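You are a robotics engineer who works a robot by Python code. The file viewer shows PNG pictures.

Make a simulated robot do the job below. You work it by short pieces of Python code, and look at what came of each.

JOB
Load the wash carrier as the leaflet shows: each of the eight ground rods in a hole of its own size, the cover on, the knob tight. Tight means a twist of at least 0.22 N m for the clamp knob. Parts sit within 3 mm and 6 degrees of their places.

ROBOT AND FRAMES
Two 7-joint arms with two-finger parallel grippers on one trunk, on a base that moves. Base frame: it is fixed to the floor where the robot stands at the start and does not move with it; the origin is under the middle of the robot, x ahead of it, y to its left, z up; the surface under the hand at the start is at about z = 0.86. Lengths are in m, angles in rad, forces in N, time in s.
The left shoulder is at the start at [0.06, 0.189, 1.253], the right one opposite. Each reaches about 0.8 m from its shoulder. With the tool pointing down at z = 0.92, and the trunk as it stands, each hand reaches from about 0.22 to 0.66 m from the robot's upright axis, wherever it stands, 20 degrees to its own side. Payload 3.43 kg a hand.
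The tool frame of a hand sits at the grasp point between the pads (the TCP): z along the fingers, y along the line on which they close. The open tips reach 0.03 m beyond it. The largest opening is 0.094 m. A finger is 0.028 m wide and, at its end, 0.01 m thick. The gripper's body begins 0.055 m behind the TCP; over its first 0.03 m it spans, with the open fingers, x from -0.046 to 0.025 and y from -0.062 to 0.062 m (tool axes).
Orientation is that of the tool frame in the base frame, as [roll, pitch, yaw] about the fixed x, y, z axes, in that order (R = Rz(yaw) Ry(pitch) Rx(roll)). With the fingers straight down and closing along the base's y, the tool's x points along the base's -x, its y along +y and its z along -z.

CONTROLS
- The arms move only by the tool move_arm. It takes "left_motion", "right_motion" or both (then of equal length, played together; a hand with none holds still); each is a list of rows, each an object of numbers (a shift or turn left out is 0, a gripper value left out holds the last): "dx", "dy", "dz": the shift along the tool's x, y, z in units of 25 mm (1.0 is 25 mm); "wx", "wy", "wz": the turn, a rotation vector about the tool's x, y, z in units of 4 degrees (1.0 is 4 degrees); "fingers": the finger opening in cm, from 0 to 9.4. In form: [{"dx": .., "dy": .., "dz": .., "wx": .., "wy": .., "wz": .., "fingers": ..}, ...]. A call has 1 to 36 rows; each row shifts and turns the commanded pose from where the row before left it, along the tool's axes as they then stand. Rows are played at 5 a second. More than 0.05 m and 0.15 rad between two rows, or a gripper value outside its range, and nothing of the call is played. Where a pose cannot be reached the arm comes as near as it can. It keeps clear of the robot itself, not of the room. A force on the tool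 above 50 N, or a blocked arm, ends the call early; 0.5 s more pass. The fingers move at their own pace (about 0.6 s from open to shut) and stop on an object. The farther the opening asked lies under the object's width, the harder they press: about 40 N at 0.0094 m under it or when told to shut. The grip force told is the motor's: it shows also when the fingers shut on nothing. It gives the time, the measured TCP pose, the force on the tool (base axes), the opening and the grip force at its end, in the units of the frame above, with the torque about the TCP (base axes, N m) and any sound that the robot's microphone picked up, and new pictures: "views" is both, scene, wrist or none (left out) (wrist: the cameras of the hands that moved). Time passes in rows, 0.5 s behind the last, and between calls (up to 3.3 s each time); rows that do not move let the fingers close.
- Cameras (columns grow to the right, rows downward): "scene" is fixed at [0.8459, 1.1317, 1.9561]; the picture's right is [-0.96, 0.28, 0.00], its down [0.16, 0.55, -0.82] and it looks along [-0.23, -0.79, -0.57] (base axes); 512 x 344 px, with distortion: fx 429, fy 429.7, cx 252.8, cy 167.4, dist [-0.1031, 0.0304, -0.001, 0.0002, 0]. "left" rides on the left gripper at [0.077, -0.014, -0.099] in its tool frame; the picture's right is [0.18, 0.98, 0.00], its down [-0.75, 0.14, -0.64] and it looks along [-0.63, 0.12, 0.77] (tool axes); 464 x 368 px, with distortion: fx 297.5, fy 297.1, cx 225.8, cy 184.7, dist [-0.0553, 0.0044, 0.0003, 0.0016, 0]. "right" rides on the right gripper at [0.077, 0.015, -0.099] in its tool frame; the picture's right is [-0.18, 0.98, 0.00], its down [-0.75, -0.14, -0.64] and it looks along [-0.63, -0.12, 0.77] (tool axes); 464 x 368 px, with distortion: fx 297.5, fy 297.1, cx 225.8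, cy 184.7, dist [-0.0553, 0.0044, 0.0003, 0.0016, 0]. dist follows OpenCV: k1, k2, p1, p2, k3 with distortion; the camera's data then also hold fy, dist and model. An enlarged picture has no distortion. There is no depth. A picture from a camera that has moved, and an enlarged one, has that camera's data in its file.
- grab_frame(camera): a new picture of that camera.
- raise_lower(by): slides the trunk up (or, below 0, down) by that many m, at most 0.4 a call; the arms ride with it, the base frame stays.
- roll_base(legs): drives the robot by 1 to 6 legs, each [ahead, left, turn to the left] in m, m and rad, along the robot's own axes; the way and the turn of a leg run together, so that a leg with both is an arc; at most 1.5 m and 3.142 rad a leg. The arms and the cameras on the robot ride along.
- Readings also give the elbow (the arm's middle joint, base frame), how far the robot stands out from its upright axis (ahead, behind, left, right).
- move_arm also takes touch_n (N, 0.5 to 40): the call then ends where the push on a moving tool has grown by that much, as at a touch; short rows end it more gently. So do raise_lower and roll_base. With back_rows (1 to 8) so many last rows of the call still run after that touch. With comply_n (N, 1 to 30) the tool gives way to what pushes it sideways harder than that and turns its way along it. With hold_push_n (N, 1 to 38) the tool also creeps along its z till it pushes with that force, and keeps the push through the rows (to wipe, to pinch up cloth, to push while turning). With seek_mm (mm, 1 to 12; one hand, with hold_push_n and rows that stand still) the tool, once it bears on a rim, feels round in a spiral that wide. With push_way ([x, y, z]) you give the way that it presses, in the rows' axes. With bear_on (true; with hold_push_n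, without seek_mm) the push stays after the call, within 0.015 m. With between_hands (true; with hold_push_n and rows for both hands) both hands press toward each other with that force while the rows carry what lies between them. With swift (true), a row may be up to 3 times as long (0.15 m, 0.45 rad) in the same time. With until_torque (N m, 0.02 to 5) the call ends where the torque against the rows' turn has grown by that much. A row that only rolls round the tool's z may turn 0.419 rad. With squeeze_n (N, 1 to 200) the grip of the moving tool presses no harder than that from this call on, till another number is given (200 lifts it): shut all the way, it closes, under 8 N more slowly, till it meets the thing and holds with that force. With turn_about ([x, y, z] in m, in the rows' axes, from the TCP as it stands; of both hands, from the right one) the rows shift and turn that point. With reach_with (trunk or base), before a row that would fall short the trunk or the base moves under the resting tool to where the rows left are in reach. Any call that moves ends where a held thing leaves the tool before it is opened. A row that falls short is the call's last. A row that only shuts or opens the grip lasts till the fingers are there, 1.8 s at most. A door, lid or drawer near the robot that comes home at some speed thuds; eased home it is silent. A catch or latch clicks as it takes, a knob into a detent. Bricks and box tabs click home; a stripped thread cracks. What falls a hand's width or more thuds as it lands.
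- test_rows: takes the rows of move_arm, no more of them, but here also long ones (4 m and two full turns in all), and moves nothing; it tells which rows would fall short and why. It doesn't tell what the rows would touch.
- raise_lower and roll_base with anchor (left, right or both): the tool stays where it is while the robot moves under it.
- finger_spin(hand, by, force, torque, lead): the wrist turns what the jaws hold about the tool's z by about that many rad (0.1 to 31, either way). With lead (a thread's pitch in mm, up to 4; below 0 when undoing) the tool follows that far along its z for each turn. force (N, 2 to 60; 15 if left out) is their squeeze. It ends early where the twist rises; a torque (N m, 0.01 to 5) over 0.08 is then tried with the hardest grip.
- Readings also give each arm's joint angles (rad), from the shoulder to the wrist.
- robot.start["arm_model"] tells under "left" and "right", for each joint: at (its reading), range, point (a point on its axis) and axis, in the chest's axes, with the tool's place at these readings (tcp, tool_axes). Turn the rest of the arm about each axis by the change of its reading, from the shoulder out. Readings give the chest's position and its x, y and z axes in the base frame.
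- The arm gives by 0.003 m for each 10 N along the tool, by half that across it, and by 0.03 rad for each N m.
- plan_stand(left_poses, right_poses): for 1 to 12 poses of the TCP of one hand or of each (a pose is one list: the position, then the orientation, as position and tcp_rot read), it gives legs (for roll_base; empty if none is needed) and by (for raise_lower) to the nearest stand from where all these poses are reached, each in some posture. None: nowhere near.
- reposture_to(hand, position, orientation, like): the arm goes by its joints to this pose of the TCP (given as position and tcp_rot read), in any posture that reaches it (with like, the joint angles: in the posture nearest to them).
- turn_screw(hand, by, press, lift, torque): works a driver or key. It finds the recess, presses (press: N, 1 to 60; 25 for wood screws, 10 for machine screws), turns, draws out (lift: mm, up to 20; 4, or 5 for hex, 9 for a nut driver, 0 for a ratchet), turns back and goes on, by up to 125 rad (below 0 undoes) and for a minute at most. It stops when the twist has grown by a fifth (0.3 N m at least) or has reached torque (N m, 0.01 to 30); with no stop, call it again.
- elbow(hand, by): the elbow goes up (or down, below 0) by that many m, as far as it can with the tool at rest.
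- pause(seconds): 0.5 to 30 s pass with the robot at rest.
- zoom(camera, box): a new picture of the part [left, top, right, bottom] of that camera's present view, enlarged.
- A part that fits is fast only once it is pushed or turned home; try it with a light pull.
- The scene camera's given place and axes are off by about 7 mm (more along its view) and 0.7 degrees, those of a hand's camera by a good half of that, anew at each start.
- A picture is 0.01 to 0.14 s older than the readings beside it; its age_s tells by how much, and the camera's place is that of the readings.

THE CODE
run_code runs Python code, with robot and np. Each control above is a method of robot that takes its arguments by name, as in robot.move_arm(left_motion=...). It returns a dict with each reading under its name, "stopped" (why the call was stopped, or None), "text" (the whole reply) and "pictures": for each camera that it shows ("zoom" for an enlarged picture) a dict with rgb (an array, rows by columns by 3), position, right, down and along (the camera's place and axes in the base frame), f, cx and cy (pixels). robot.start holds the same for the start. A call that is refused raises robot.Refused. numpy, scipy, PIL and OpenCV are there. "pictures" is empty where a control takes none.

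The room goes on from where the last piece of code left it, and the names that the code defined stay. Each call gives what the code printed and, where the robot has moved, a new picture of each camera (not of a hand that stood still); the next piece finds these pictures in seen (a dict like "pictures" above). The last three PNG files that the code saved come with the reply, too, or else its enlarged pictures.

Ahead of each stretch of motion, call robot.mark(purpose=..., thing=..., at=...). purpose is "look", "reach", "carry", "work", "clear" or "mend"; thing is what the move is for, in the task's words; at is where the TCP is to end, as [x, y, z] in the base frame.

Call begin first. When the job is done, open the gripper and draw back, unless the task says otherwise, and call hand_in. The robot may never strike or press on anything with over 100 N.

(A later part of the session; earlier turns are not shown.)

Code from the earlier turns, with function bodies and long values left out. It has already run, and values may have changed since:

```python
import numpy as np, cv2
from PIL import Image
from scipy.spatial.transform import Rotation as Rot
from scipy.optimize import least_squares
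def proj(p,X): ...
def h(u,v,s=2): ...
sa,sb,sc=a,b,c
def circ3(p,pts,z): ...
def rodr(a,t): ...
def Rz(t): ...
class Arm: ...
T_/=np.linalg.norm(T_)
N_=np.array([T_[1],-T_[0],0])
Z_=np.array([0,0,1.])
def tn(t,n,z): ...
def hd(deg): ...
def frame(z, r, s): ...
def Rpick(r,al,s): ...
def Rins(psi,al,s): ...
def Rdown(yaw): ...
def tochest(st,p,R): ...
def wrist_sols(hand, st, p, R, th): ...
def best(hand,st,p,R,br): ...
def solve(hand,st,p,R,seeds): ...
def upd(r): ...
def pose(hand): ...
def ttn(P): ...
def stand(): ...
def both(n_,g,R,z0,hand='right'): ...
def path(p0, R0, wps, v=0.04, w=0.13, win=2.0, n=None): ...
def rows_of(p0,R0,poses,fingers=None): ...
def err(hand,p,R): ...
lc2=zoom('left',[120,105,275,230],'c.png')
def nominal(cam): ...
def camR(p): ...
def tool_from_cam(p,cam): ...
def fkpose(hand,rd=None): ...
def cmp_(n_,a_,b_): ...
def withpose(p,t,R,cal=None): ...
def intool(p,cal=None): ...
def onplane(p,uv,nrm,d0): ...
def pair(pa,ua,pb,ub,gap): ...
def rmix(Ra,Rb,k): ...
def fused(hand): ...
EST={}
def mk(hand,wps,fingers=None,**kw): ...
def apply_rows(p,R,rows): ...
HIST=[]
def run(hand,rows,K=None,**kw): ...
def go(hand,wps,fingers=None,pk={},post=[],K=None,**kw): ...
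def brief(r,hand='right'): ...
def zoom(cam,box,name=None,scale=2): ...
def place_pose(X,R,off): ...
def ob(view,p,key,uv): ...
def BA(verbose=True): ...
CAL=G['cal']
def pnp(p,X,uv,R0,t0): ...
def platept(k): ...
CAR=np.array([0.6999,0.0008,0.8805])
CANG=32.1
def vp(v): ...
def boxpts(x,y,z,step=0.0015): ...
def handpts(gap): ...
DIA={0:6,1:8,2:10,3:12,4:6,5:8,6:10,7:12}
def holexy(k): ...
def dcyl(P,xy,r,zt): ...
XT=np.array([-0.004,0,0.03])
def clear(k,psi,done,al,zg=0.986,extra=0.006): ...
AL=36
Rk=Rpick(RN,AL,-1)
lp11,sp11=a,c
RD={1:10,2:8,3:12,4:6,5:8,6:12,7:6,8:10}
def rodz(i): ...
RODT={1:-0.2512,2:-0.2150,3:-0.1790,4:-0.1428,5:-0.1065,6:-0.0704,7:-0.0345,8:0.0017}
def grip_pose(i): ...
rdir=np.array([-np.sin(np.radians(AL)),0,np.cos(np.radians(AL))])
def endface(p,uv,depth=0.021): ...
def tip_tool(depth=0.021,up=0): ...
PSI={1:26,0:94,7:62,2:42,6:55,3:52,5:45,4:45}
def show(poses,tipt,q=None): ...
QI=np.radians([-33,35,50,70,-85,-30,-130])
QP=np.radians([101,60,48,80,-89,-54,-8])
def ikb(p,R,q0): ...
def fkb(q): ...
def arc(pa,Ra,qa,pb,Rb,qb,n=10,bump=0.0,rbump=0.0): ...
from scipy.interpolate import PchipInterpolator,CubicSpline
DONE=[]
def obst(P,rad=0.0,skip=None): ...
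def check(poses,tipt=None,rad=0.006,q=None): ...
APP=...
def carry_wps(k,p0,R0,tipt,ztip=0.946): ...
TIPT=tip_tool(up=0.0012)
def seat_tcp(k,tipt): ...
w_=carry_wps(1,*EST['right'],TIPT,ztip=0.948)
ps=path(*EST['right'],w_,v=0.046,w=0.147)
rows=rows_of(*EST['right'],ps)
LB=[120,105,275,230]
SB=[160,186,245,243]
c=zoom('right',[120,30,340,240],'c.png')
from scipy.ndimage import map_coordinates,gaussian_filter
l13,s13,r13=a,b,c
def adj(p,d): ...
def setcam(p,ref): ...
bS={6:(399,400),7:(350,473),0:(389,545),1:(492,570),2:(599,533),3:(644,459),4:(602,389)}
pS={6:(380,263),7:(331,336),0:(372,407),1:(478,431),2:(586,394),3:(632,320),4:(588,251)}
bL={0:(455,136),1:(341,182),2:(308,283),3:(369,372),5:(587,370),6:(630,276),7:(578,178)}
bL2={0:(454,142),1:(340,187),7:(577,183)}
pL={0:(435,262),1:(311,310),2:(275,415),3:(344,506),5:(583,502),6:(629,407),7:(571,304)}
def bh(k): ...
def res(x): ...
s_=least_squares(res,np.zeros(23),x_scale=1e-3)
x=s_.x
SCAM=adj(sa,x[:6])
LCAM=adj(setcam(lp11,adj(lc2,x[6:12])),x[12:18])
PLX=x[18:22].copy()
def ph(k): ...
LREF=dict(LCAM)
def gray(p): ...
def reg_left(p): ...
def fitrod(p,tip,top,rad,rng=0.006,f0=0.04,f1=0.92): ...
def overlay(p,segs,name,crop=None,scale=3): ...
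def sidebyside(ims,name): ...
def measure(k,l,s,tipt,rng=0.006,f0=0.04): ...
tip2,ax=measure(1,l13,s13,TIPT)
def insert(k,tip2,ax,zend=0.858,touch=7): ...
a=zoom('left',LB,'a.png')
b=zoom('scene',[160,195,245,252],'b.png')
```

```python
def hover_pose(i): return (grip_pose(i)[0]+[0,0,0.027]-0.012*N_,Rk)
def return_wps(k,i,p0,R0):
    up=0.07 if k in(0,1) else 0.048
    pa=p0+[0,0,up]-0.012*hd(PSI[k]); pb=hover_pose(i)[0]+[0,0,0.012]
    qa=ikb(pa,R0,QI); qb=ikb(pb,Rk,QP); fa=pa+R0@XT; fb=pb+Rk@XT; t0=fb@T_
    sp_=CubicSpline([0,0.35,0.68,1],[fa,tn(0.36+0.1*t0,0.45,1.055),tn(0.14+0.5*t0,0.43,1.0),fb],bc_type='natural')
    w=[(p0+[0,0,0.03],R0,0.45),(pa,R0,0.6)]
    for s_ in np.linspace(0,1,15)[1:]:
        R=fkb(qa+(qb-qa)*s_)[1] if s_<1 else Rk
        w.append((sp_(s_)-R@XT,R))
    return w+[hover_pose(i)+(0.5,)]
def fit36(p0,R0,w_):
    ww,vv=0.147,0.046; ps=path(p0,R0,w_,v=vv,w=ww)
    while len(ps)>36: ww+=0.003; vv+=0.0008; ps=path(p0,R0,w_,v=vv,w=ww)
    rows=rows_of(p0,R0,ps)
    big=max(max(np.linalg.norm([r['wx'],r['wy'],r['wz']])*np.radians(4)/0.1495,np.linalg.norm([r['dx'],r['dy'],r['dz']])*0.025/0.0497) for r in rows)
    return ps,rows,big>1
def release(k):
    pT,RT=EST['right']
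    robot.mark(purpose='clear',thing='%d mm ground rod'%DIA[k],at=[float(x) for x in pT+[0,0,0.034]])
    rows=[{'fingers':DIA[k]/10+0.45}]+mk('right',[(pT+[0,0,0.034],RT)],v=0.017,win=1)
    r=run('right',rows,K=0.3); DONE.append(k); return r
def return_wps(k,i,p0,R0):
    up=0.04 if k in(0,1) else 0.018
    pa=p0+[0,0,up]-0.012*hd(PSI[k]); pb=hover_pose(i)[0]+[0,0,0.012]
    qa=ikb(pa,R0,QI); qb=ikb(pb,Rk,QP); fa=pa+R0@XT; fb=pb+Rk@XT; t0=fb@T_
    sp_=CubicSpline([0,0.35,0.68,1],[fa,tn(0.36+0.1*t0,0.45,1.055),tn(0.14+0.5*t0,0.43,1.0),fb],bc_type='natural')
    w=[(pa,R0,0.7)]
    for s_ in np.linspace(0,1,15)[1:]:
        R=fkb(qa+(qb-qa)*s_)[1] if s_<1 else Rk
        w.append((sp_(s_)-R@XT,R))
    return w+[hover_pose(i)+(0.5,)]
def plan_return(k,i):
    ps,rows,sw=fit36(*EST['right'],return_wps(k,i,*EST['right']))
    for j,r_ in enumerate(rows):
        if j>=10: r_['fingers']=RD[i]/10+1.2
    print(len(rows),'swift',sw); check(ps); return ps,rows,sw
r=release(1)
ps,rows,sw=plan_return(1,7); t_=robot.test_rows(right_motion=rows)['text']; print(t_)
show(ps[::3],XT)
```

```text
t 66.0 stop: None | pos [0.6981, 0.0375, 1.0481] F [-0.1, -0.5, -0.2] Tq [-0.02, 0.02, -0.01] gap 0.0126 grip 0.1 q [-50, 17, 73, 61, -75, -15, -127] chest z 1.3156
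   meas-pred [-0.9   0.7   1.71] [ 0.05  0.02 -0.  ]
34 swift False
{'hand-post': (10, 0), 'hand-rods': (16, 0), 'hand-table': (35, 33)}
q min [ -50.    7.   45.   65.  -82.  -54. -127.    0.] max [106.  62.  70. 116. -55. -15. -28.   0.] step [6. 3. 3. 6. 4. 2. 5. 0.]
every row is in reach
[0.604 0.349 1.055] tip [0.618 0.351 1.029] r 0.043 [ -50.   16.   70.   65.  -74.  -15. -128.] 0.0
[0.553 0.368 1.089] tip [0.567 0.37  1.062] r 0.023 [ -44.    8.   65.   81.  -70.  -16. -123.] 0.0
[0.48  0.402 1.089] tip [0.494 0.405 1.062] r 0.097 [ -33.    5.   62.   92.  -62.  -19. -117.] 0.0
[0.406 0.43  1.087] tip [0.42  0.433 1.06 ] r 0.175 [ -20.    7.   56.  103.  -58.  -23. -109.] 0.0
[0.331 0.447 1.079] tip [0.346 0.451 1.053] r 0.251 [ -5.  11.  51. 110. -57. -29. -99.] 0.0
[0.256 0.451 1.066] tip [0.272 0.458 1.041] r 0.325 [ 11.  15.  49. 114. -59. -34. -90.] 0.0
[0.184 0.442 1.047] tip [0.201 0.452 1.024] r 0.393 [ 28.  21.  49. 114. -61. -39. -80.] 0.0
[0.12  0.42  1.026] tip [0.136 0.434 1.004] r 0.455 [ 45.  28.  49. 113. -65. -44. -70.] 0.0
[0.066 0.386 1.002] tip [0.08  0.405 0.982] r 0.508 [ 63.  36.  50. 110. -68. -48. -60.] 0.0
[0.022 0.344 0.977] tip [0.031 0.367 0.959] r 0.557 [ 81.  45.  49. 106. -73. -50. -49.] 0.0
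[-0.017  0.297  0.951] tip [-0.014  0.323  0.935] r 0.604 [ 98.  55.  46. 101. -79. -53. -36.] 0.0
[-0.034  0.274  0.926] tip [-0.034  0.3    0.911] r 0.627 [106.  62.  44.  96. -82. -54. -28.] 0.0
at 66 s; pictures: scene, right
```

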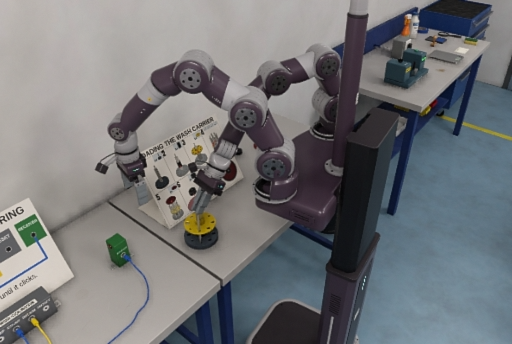

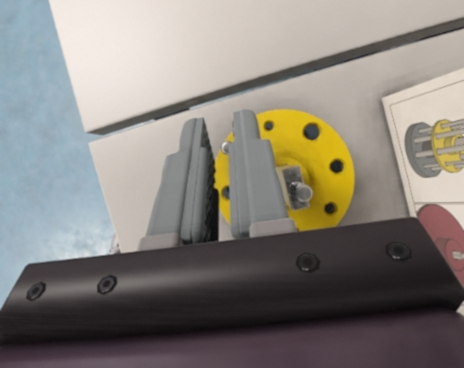

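```python
def return_wps(k,i,p0,R0):
    up=0.04 if k in(0,1) else 0.02
    pa=p0+[0,0,up]-0.012*hd(PSI[k]); pb=hover_pose(i)[0]+[0,0,0.012]
    qa=ikb(pa,R0,QI); qb=ikb(pb,Rk,QP); fa=pa+R0@XT; fb=pb+Rk@XT; t0=fb@T_
    ss=[0,0.35,0.68,1]; pp=[fa,tn(0.36+0.1*t0,0.45,1.055),tn(0.14+0.5*t0,0.43,1.0),fb]
    via={1:tn(0.53,0.345,1.068),0:tn(0.55,0.445,1.068),7:tn(0.53,0.45,1.055),2:tn(0.49,0.36,1.055)}
    if k in via: ss.insert(1,0.13); pp.insert(1,via[k])
    sp_=CubicSpline(ss,pp,bc_type='natural')
    w=[(pa,R0,0.7)]
    for s_ in np.linspace(0,1,15)[1:]:
        R=fkb(qa+(qb-qa)*s_)[1] if s_<1 else Rk
        w.append((sp_(s_)-R@XT,R))
    return w+[hover_pose(i)+(0.5,)]
def to_rack(k,i):
    ps,rows,sw=plan_return(k,i); t_=robot.test_rows(right_motion=rows)['text']; print(t_)
    assert 'every row is in reach' in t_
    robot.mark(purpose='reach',thing='%d mm ground rod'%RD[i],at=[float(x) for x in grip_pose(i)[0]])
    r=run('right',rows,**({'swift':True} if sw else {}))
    return look_rod(i)
def look_rod(i):
    p=zoom('right',[160,40,280,136]); q_=withpose(p,*EST['right'],CAL)
    C=tn(RODT[i],0.292,rodz(i)); rad=RD[i]/2000
    im=overlay(q_,[],'',scale=2)
    for a_ in np.linspace(0,2*np.pi,16,endpoint=False):
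        uv=(proj(q_,C+0.0008*N_+rad*(np.cos(a_)*T_+np.sin(a_)*Z_))[0]+0.5)*2-0.5; cv2.circle(im,tuple(np.round(uv*16).astype(int)),20,(255,0,0),-1,cv2.LINE_AA,4)
    Image.fromarray(im).save('a.png'); print('predicted centre',(proj(q_,C)[0]+0.5)*2-0.5); return q_
qh=to_rack(1,7)
```

```text
34 swift False
{'hand-post': (10, 0), 'hand-rods': (16, 0), 'hand-table': (35, 33)}
q min [ -50.   -1.   43.   65.  -82.  -54. -127.    0.] max [106.  62.  70. 115. -43. -14. -28.   0.] step [7. 4. 4. 6. 7. 3. 5. 0.]
every row is in reach
t 73.7 stop: None | pos [0.1207, -0.2461, 0.9249] F [0.2, -0.2, -0.6] Tq [0.03, -0.01, -0.02] gap 0.0174 grip 0.1 q [106, 59, 52, 90, -83, -54, -25] chest z 1.319
   meas-pred [-0.11  2.59 -0.86] [ 0.26 -0.15  0.04]
predicted centre [411.7445 404.3035]
at 74 s; pictures: scene, right, a.png
```

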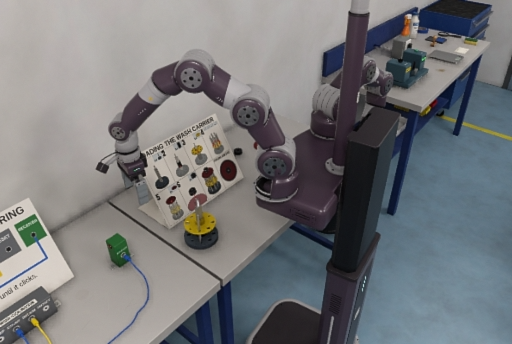

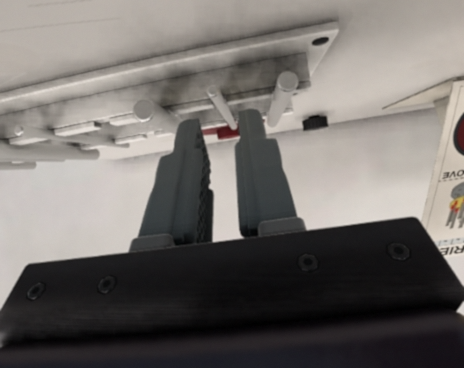

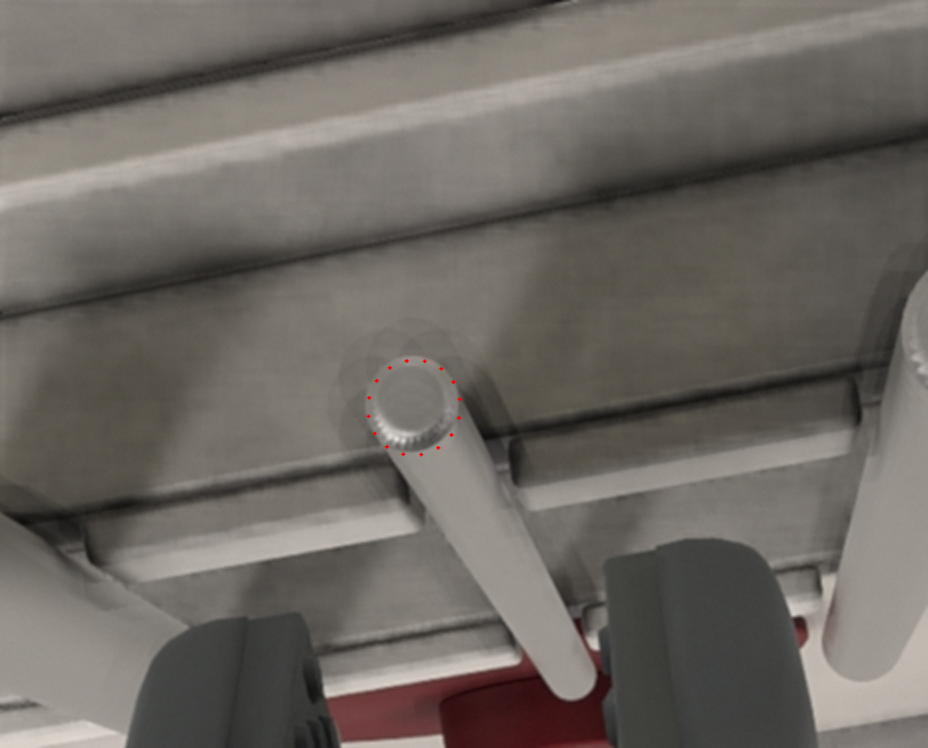

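```python
def grip(i,qh,uv):
    P=onplane(qh,h(*uv),N_,0.292); d=P-tn(RODT[i],0.292,rodz(i)); print('seen - model mm',ttn(d*1e3)); assert np.linalg.norm(d)<0.003
    g_=grip_pose(i)[0]+d
    r=go('right',[(g_+[0,0,0.008]-0.005*N_,Rk),(g_,Rk,0.5)],pk=dict(v=0.016,win=1.5),post=[{},{'fingers':0}],K=0.3)
    a=zoom('right',[170,90,290,186],'a.png'); return a
a=grip(7,qh,(410,399))
TIPT=tip_tool(depth=0.023,up=0.0005)
w_=carry_wps(0,*EST['right'],TIPT,ztip=0.946); ps,rows,sw=fit36(*EST['right'],w_); print(len(rows),sw,max(np.linalg.norm([r['wx'],r['wy'],r['wz']])*np.radians(4) for r in rows)); check(ps,TIPT,0.003)
print(robot.test_rows(right_motion=rows)['text']); show(ps[::3],TIPT)
```

```text
seen - model mm [-0.0585  0.     -0.3485]
t 75.3 stop: None | pos [0.1273, -0.2595, 0.8993] F [-0.07, 0.1, 0.65] Tq [-0.02, -0.01, 0.04] gap 0.0045 grip 39.8 q [103, 65, 51, 84, -80, -55, -25] chest z 1.319
   meas-pred [0.17 0.26 0.35] [-0.16 -0.21  0.09]
36 True 0.175683209972556
{'hand-post': (30, 35), 'hand-rods': (55, 35), 'hand-leaf': (22, 19), 'hand-left': (52, 31), 'hand-table': (14, 0), 'rod-post': (29, 33), 'rod-plate': (10, 35), 'rod-rods': (27, 35), 'rod-table': (29, 0)}
q min [ -40.   42.   13.   49. -144.  -76. -124.    0.] max [103.  63.  51.  91. -80. -55. -25.   0.] step [6. 3. 3. 4. 4. 3. 5. 0.]
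every row is in reach
[-0.034  0.286  0.905] tip [-0.035  0.43   0.891] r 0.624 [103.  63.  51.  87. -80. -55. -25.] 0.0
[-0.028  0.3    0.936] tip [0.006 0.441 0.925] r 0.584 [ 99.  58.  49.  90. -88. -55. -32.] 0.0
[-0.013  0.339  0.953] tip [0.076 0.453 0.94 ] r 0.516 [ 89.  56.  47.  88. -97. -56. -44.] 0.0
[0.016 0.392 0.977] tip [0.143 0.46  0.954] r 0.452 [  74.   53.   45.   86. -103.  -58.  -54.] 0.0
[0.066 0.444 1.004] tip [0.204 0.458 0.963] r 0.391 [  59.   49.   43.   85. -108.  -60.  -64.] 0.0
[0.136 0.484 1.032] tip [0.263 0.449 0.97 ] r 0.332 [  43.   45.   41.   83. -112.  -62.  -75.] 0.0
[0.228 0.509 1.064] tip [0.324 0.44  0.979] r 0.27 [  26.   41.   39.   82. -116.  -62.  -85.] 0.0
[0.337 0.52  1.099] tip [0.396 0.441 0.992] r 0.201 [   7.   40.   35.   78. -120.  -64.  -91.] 0.0
[0.449 0.516 1.133] tip [0.475 0.446 1.009] r 0.13 [  -9.   43.   27.   68. -127.  -67.  -95.] 0.0
[0.543 0.489 1.157] tip [0.549 0.442 1.02 ] r 0.072 [ -23.   50.   20.   56. -135.  -73. -101.] 0.0
[0.607 0.439 1.164] tip [0.611 0.42  1.02 ] r 0.046 [ -34.   55.   15.   48. -143.  -77. -115.] 0.0
[0.624 0.399 1.113] tip [0.631 0.387 0.968] r 0.044 [ -39.   57.   19.   50. -142.  -69. -123.] 0.0
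at 75 s; pictures: scene, right, a.png
```

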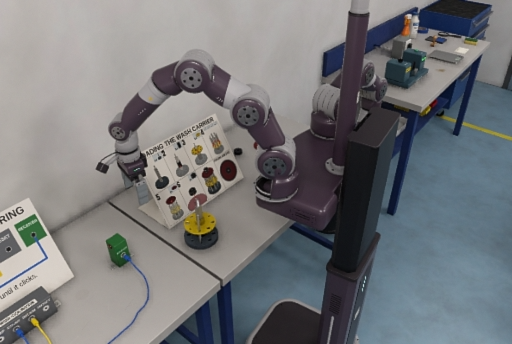

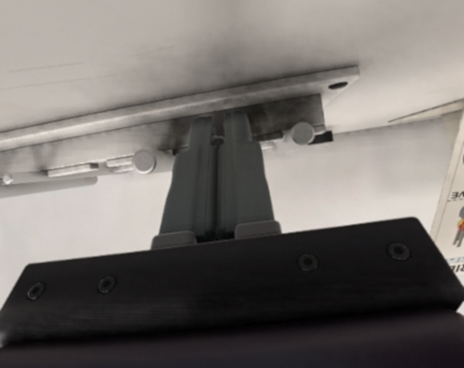

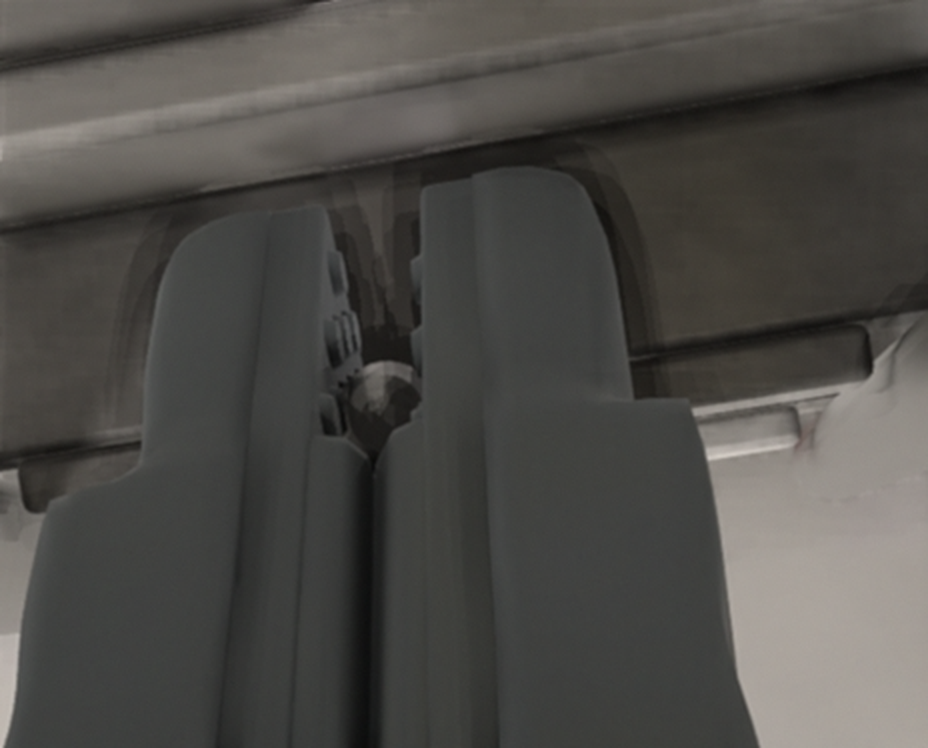

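```python
def carry_wps(k,p0,R0,tipt,ztip=0.946):
    R1=Rins(PSI[k],AL,-1); H=np.r_[holexy(k),ztip]; p1=H-R1@tipt
    pl_=p0+[0,0,0.03]; tip0=pl_+R0@tipt
    qa=ikb(pl_,R0,QP); qb=ikb(p1+[0,0,0.04],R1,QI)
    t0=tip0@T_; A1,A2=[tn(*x) for x in APP[k]]; dn=0.05*(PSI[k]-26)/68
    sp_=CubicSpline([0,0.33,0.62,0.86,1],[tip0,tn(0.45*t0+0.2,0.455-0.6*dn,0.96),tn(0.1*t0+0.365,0.435-dn,0.985),A1,A2],bc_type='natural')
    w=[(pl_,R0,0.45)]
    for s_ in np.linspace(0,1,15)[1:]:
        R=fkb(qa+(qb-qa)*s_)[1] if s_<1 else R1
        w.append((sp_(s_)-R@tipt,R))
    return w+[(p1+[0,0,0.015],R1,0.5),(p1,R1,0.4)]
APP[0]=[(0.55,0.43,1.02),(0.63,0.415,1.015)]
def plan_carry(k,tipt):
    w_=carry_wps(k,*EST['right'],tipt,ztip=0.945); ps,rows,sw=fit36(*EST['right'],w_)
    print(len(rows),sw); check(ps,tipt,DIA[k]/2000); t_=robot.test_rows(right_motion=rows)['text']; print(t_); assert 'every row is in reach' in t_
    return ps,rows,sw
def carry(k,tipt,plan=None):
    ps,rows,sw=plan or plan_carry(k,tipt)
    robot.mark(purpose='carry',thing='%d mm ground rod'%DIA[k],at=seat_tcp(k,tipt))
    r=run('right',rows,**({'swift':True} if sw else {}))
    l=zoom('left',LB,'a.png'); s=zoom('scene',SB,'b.png')
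    return (l,s)+measure(k,l,s,tipt)
plan=plan_carry(0,TIPT)
```

```text
36 True
{'hand-post': (29, 35), 'hand-rods': (54, 35), 'hand-leaf': (62, 20), 'hand-left': (50, 31), 'hand-table': (14, 0), 'rod-post': (29, 33), 'rod-plate': (8, 35), 'rod-rods': (27, 35), 'rod-table': (29, 0)}
q min [ -40.   34.   13.   48. -144.  -76. -124.    0.] max [103.  63.  51.  94. -80. -54. -25.   0.] step [7. 3. 4. 6. 5. 4. 5. 0.]
every row is in reach
at 75 s; pictures: scene
```

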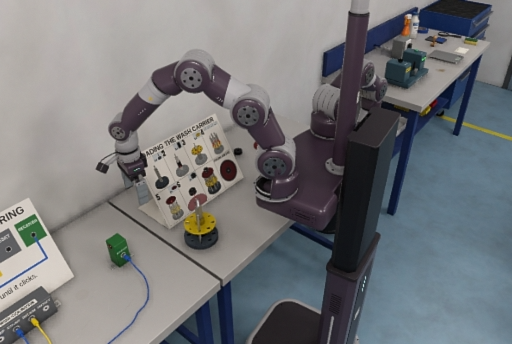

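```python
l,s,tip2,ax=carry(0,TIPT,plan)
```

```text
t 83.7 stop: None | pos [0.7363, 0.0079, 1.0859] F [0.5, 0.3, -0.7] Tq [0.02, -0.01, -0.03] gap 0.0045 grip 39.9 q [-39, 56, 27, 44, -142, -67, -123] chest z 1.3168
   meas-pred [-1.74 -1.89 -3.34] [-0.13 -0.01 -0.18]
left shift [ 0.04 -0.71] 8 [0.68 0.56]
fits [(np.float64(-0.9), np.float64(-0.3), np.float64(2.52)), (np.float64(-0.8), np.float64(-1.0), np.float64(2.1))]
tip-hole mm [-2.08 -1.14  5.92] tilt deg [-0.15 -0.28] plate-base [0.1  0.16]
at 84 s; pictures: scene, right, a.png, b.png, m.png
```

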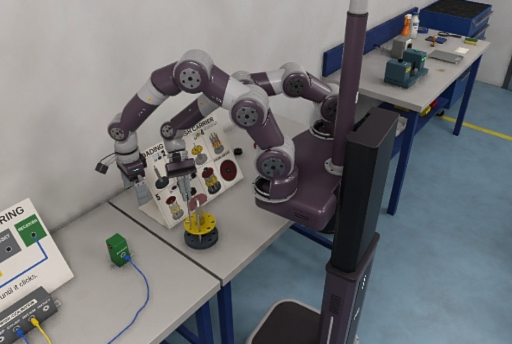

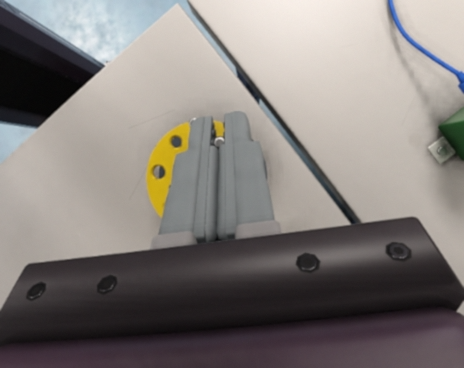

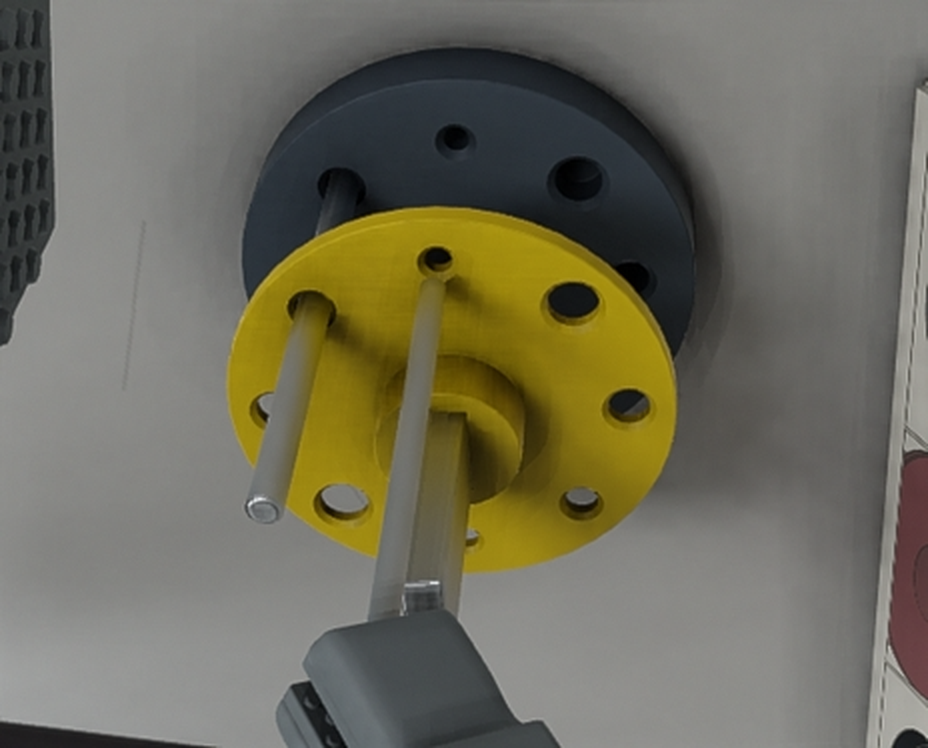

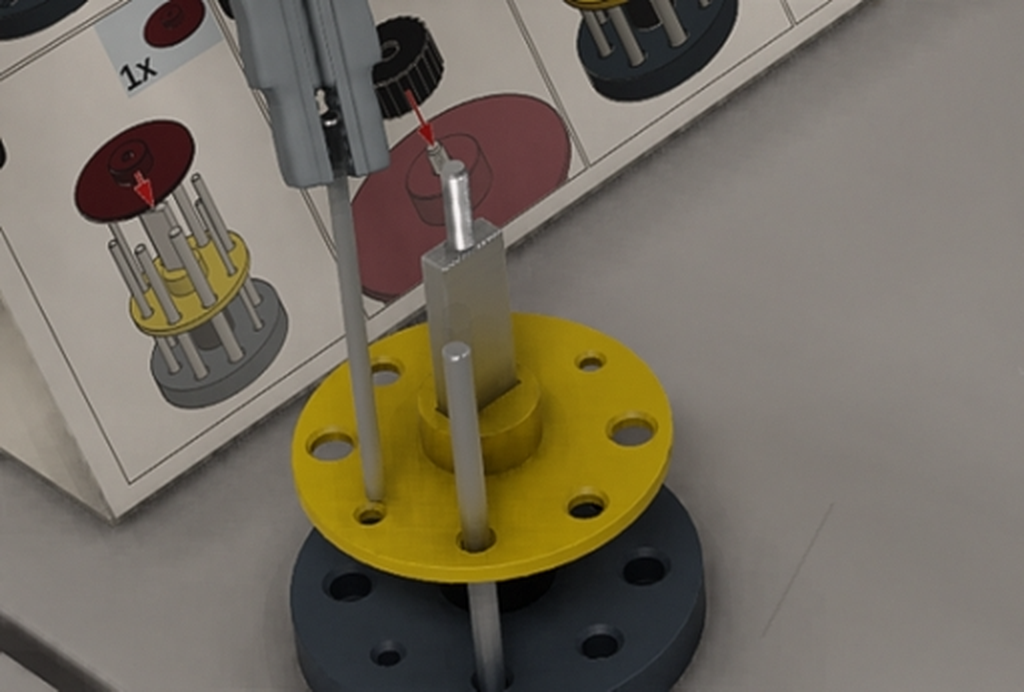

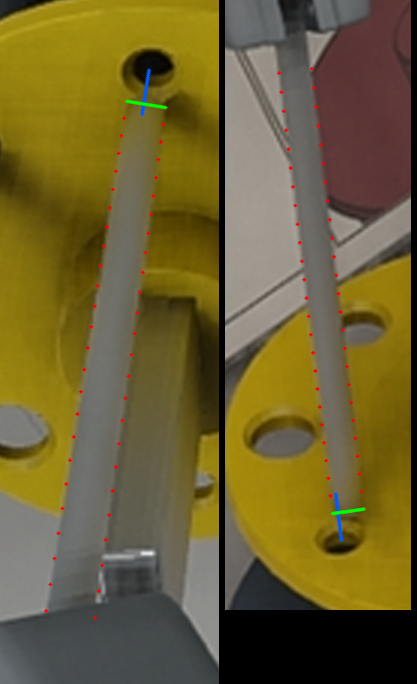

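```python
def insert(k,tip2,ax,zend=0.861,touch=7):
    pT,RT=EST['right']; Rc=Rot.from_rotvec(np.cross(ax,Z_)).as_matrix(); R1=Rc@RT; off=RT.T@(tip2-pT)
    xy=0.5*ph(k)[:2]+0.5*bh(k)[:2]
    w=[(np.r_[xy,min(tip2[2]-0.0005,0.9425)]-R1@off,R1,0.6),(np.r_[xy,zend]-R1@off,R1)]
    r=go('right',w,pk=dict(v=0.005,win=1),touch_n=touch)
    print('tip now',EST['right'][0]+EST['right'][1]@off)
    zoom('left',LB,'a.png'); zoom('scene',[160,195,245,252],'b.png'); return r
r=insert(0,tip2,ax)
```

```text
t 88.1 stop: stopped in row 19 (right hand): the force on the tool changed by as much as was asked; the commanded pose now lies on the row's line, as far along as the tool got | pos [0.74, 0.0093, 1.0126] F [-2.2, -0.3, 0.7] Tq [-0.1, 0.17, 0.0] gap 0.0045 grip 40.2 q [-40, 71, 23, 36, -142, -66, -124] chest z 1.3167
    ["stopped in row 19 (right hand): the force on the tool changed by as much as was asked; the commanded pose now lies on the row's line, as far along as the tool got"]
   meas-pred [ 0.84 -1.25  6.52] [0.08 0.55 0.03]
tip now [0.7367 0.0233 0.8676]
at 88 s; pictures: scene, right, a.png, b.png
```

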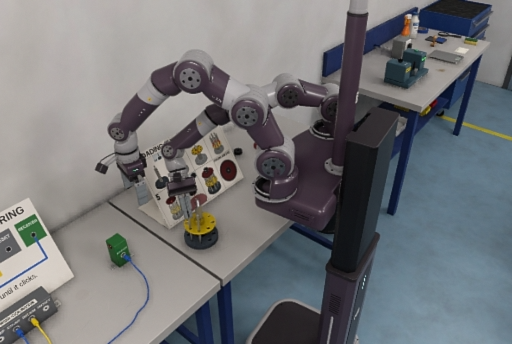

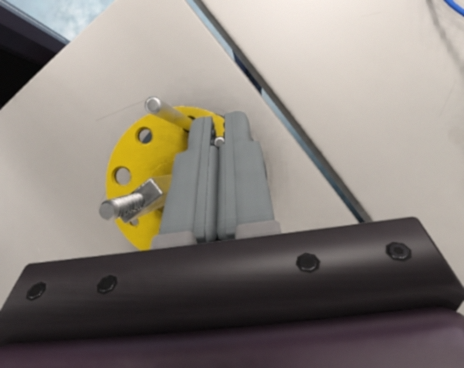

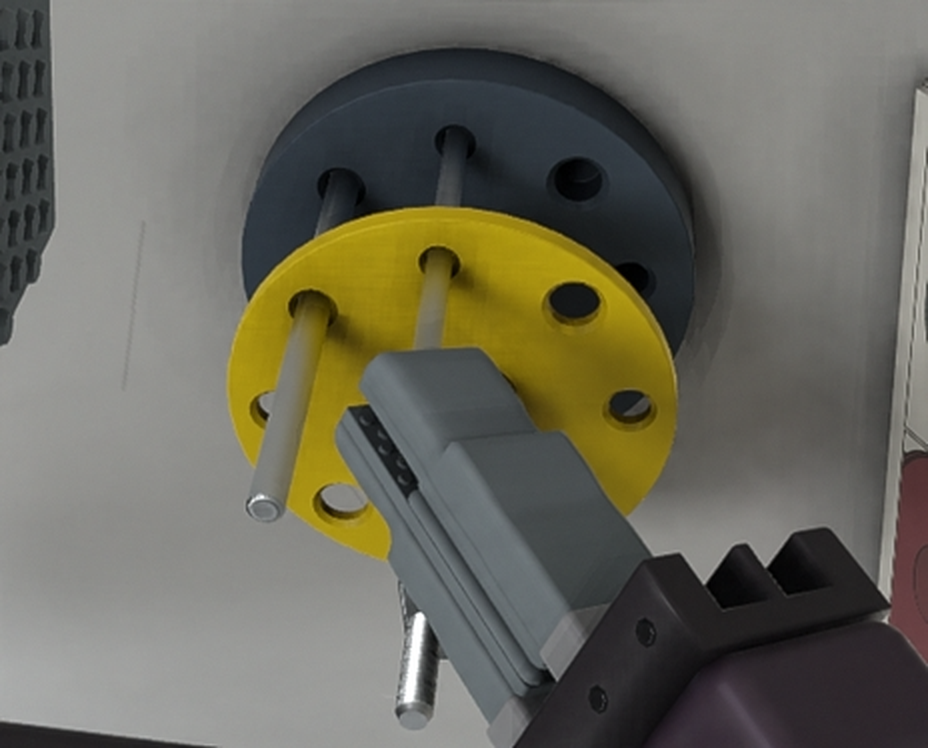

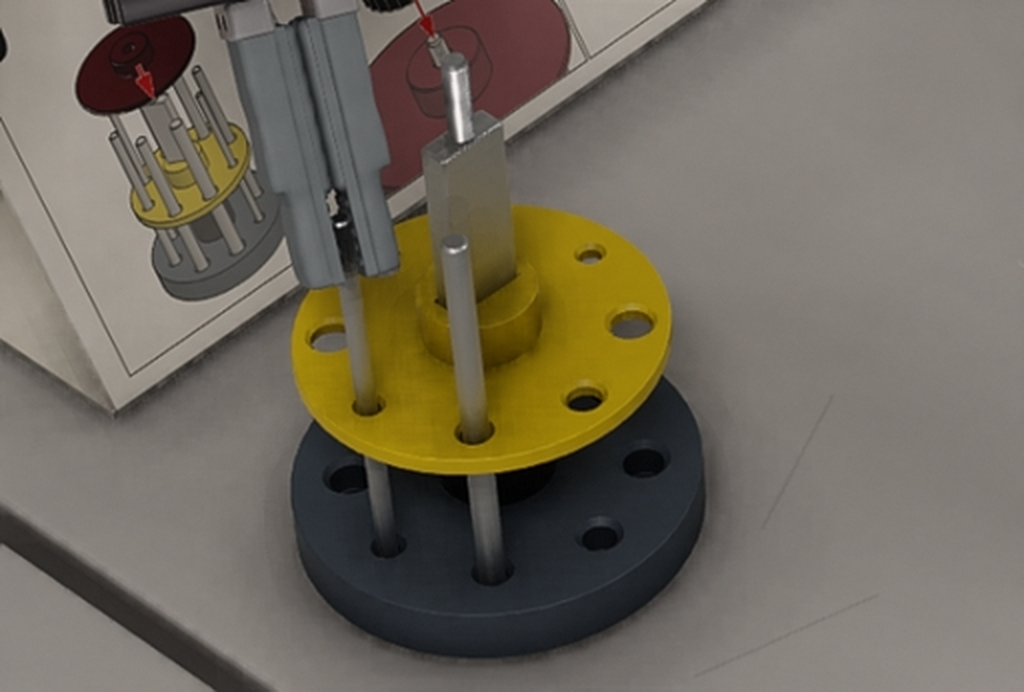

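```python
def return_wps(k,i,p0,R0):
    up=0.04 if k in(0,1) else 0.02
    pa=p0+[0,0,up]-0.012*hd(PSI[k]); pb=hover_pose(i)[0]+[0,0,0.012]
    qa=ikb(pa,R0,QI); qb=ikb(pb,Rk,QP); fa=pa+R0@XT; fb=pb+Rk@XT; t0=fb@T_; dn=0.0
    ss=[0,0.35,0.68,1]; pp=[fa,tn(0.36+0.1*t0,0.45-dn,1.06),tn(0.14+0.5*t0,0.43-dn,1.0),fb]
    via={1:tn(0.53,0.345,1.068),0:tn(0.555,0.44,1.072),7:tn(0.53,0.45,1.058),2:tn(0.49,0.36,1.055)}
    if k in via: ss.insert(1,0.13); pp.insert(1,via[k])
    sp_=CubicSpline(ss,pp,bc_type='natural')
    w=[(pa,R0,0.7)]
    for s_ in np.linspace(0,1,15)[1:]:
        R=fkb(qa+(qb-qa)*s_)[1] if s_<1 else Rk
        w.append((sp_(s_)-R@XT,R))
    return w+[hover_pose(i)+(0.5,)]
r=release(0)
ps,rows,sw=plan_return(0,6)
```

```text
t 89.7 stop: None | pos [0.7421, 0.0089, 1.0456] F [0.2, -0.1, -0.7] Tq [0.05, 0.02, 0.0] gap 0.0103 grip 0.1 q [-40, 64, 25, 40, -142, -66, -124] chest z 1.3168
   meas-pred [ 1.69  0.06 -0.22] [-0.17 -0.48  0.09]
36 swift True
{'hand-post': (17, 0), 'hand-rods': (17, 0), 'hand-leaf': (67, 13), 'hand-left': (58, 1), 'hand-table': (38, 35)}
q min [ -39.   33.   22.   42. -142.  -68. -124.    0.] max [105.  63.  42. 100. -85. -54. -20.   0.] step [6. 3. 2. 5. 3. 2. 5. 0.]
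at 90 s; pictures: scene, right
```

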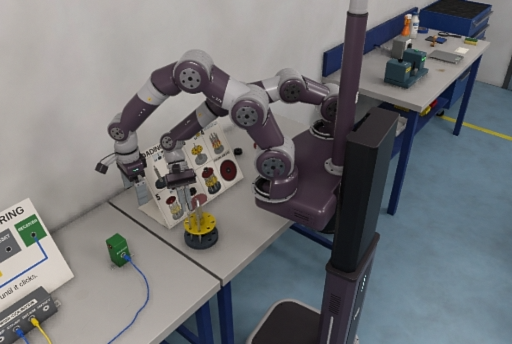

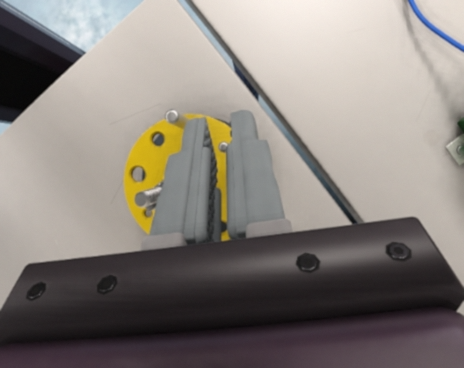

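```python
qh=to_rack(0,6)
```

```text
36 swift True
{'hand-post': (17, 0), 'hand-rods': (17, 0), 'hand-leaf': (67, 13), 'hand-left': (58, 1), 'hand-table': (38, 35)}
q min [ -39.   33.   22.   42. -142.  -68. -124.    0.] max [105.  63.  42. 100. -85. -54. -20.   0.] step [6. 3. 2. 5. 3. 2. 5. 0.]
every row is in reach
t 98.0 stop: None | pos [0.0923, -0.2675, 0.9238] F [-1.0, 0.3, -0.4] Tq [-0.01, -0.06, -0.01] gap 0.0236 grip 0.0 q [105, 61, 46, 88, -86, -54, -18] chest z 1.3194
   meas-pred [ 2.14  1.03 -4.27] [ 0.19 -0.28 -0.17]
predicted centre [401.6554 439.132 ]
at 98 s; pictures: scene, right, a.png
```

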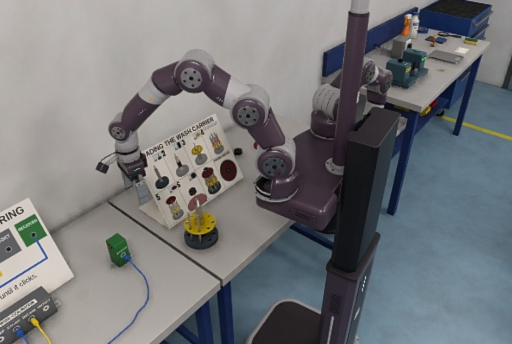

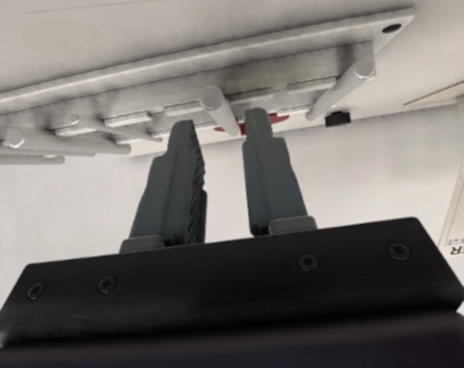

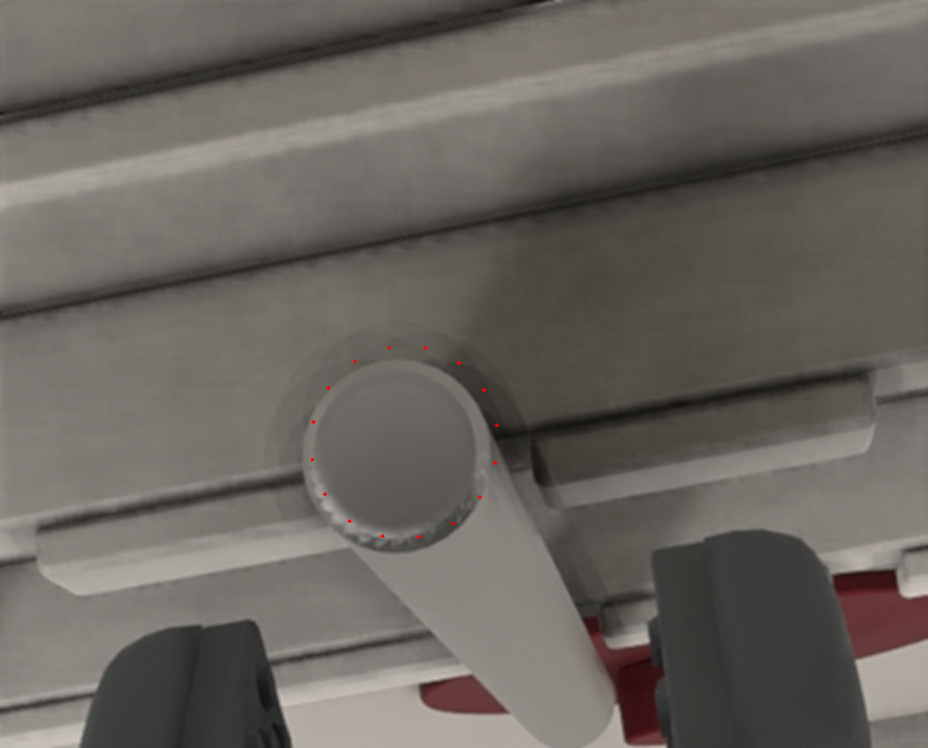

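```python
def run(hand,rows,K=None,**kw):
    p0,R0=EST[hand]; pp,RR=apply_rows(p0,R0,rows)
    r=upd(robot.move_arm(**{hand+'_motion':rows},**kw)); brief(r,hand)
    f=fused(hand); KR=0.3
    if K is None:
        L=np.linalg.norm(pp-p0)+0.2*Rot.from_matrix(R0.T@RR).magnitude()
        K=1.0 if (r['stopped'] or 'hold_push_n' in kw or 'comply_n' in kw) else min(0.85,0.15+3*L)
        if L>0.3: KR=0.5
    if r['stopped']:
        K=1.0; KR=0.15
        if Rot.from_matrix(f[1]@RR.T).magnitude()>0.02: KR=1.0
    cmp_('   meas-pred',f,(pp,RR))
    EST[hand]=(pp+K*(f[0]-pp),rmix(RR,f[1],KR)); HIST.append((hand,rows,(pp,RR),f,r['stopped']))
    return r
a=grip(6,qh,(396,452))
TIPT=tip_tool(depth=0.023,up=0.0003)
plan=plan_carry(7,TIPT)
```

```text
seen - model mm [-0.4827  0.      0.7237]
t 99.6 stop: None | pos [0.0944, -0.2772, 0.9023] F [0.17, -0.07, 0.0] Tq [0.0, -0.05, 0.04] gap 0.0107 grip 39.5 q [102, 66, 45, 83, -84, -55, -18] chest z 1.3194
   meas-pred [-1.65  1.28 -0.82] [-0.12 -0.29  0.01]
36 True
{'hand-post': (29, 35), 'hand-rods': (57, 35), 'hand-leaf': (68, 21), 'hand-left': (60, 34), 'hand-table': (17, 0), 'rod-post': (27, 35), 'rod-plate': (8, 35), 'rod-rods': (25, 35), 'rod-table': (32, 0)}
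q min [ -36.   25.   20.   73. -128.  -54. -119.    0.] max [102.  64.  45. 103. -84. -43. -18.   0.] step [7. 3. 3. 3. 4. 2. 5. 0.]
every row is in reach
at 100 s; pictures: scene, right, a.png
```

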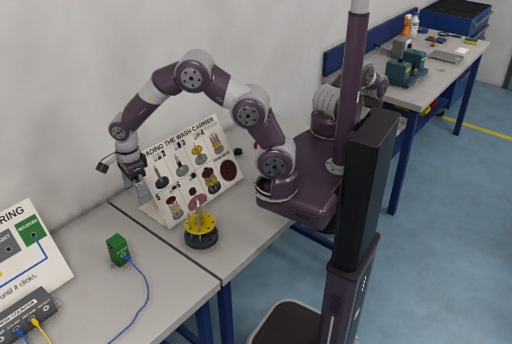

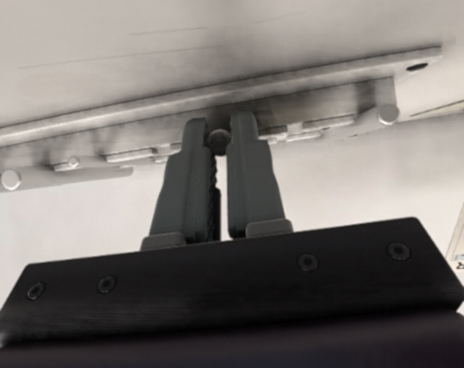

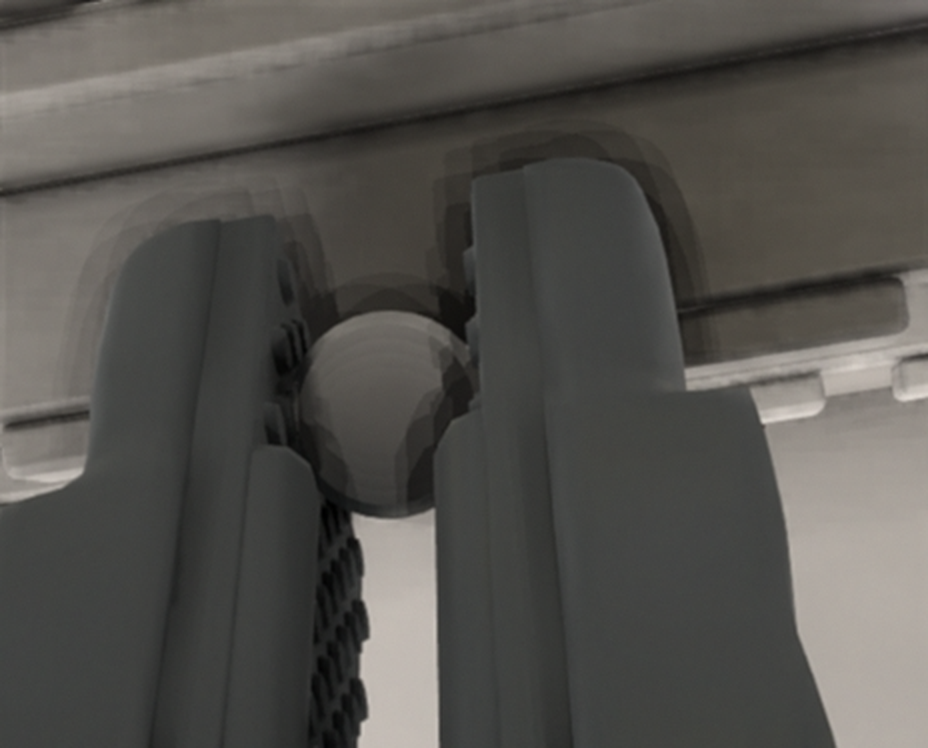

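```python
TIPT=tip_tool(depth=0.020,up=0.0002)
l,s,tip2,ax=carry(7,TIPT)
```

```text
36 True
{'hand-post': (31, 35), 'hand-rods': (60, 35), 'hand-leaf': (68, 21), 'hand-left': (59, 34), 'hand-table': (17, 0), 'rod-post': (27, 35), 'rod-plate': (8, 35), 'rod-rods': (25, 35), 'rod-table': (32, 0)}
q min [ -36.   25.   20.   73. -128.  -54. -119.    0.] max [102.  64.  45. 103. -84. -43. -18.   0.] step [7. 3. 3. 3. 4. 2. 5. 0.]
every row is in reach
t 107.8 stop: None | pos [0.7351, -0.0196, 1.0934] F [-0.7, -0.4, 0.0] Tq [-0.02, -0.02, -0.02] gap 0.0107 grip 39.9 q [-36, 41, 36, 63, -126, -45, -116] chest z 1.3172
   meas-pred [-1.29  1.78  0.18] [-0.08  0.26 -0.08]
left shift [ 0.1  -0.45] 5 [1.29 0.68]
fits [(np.float64(-0.9), np.float64(-0.7), np.float64(2.52)), (np.float64(0.7), np.float64(0.5), np.float64(2.35))]
tip-hole mm [-0.89  2.64  8.58] tilt deg [ 0.01 -0.14] plate-base [0.3  0.19]
at 108 s; pictures: scene, right, a.png, b.png, m.png
```

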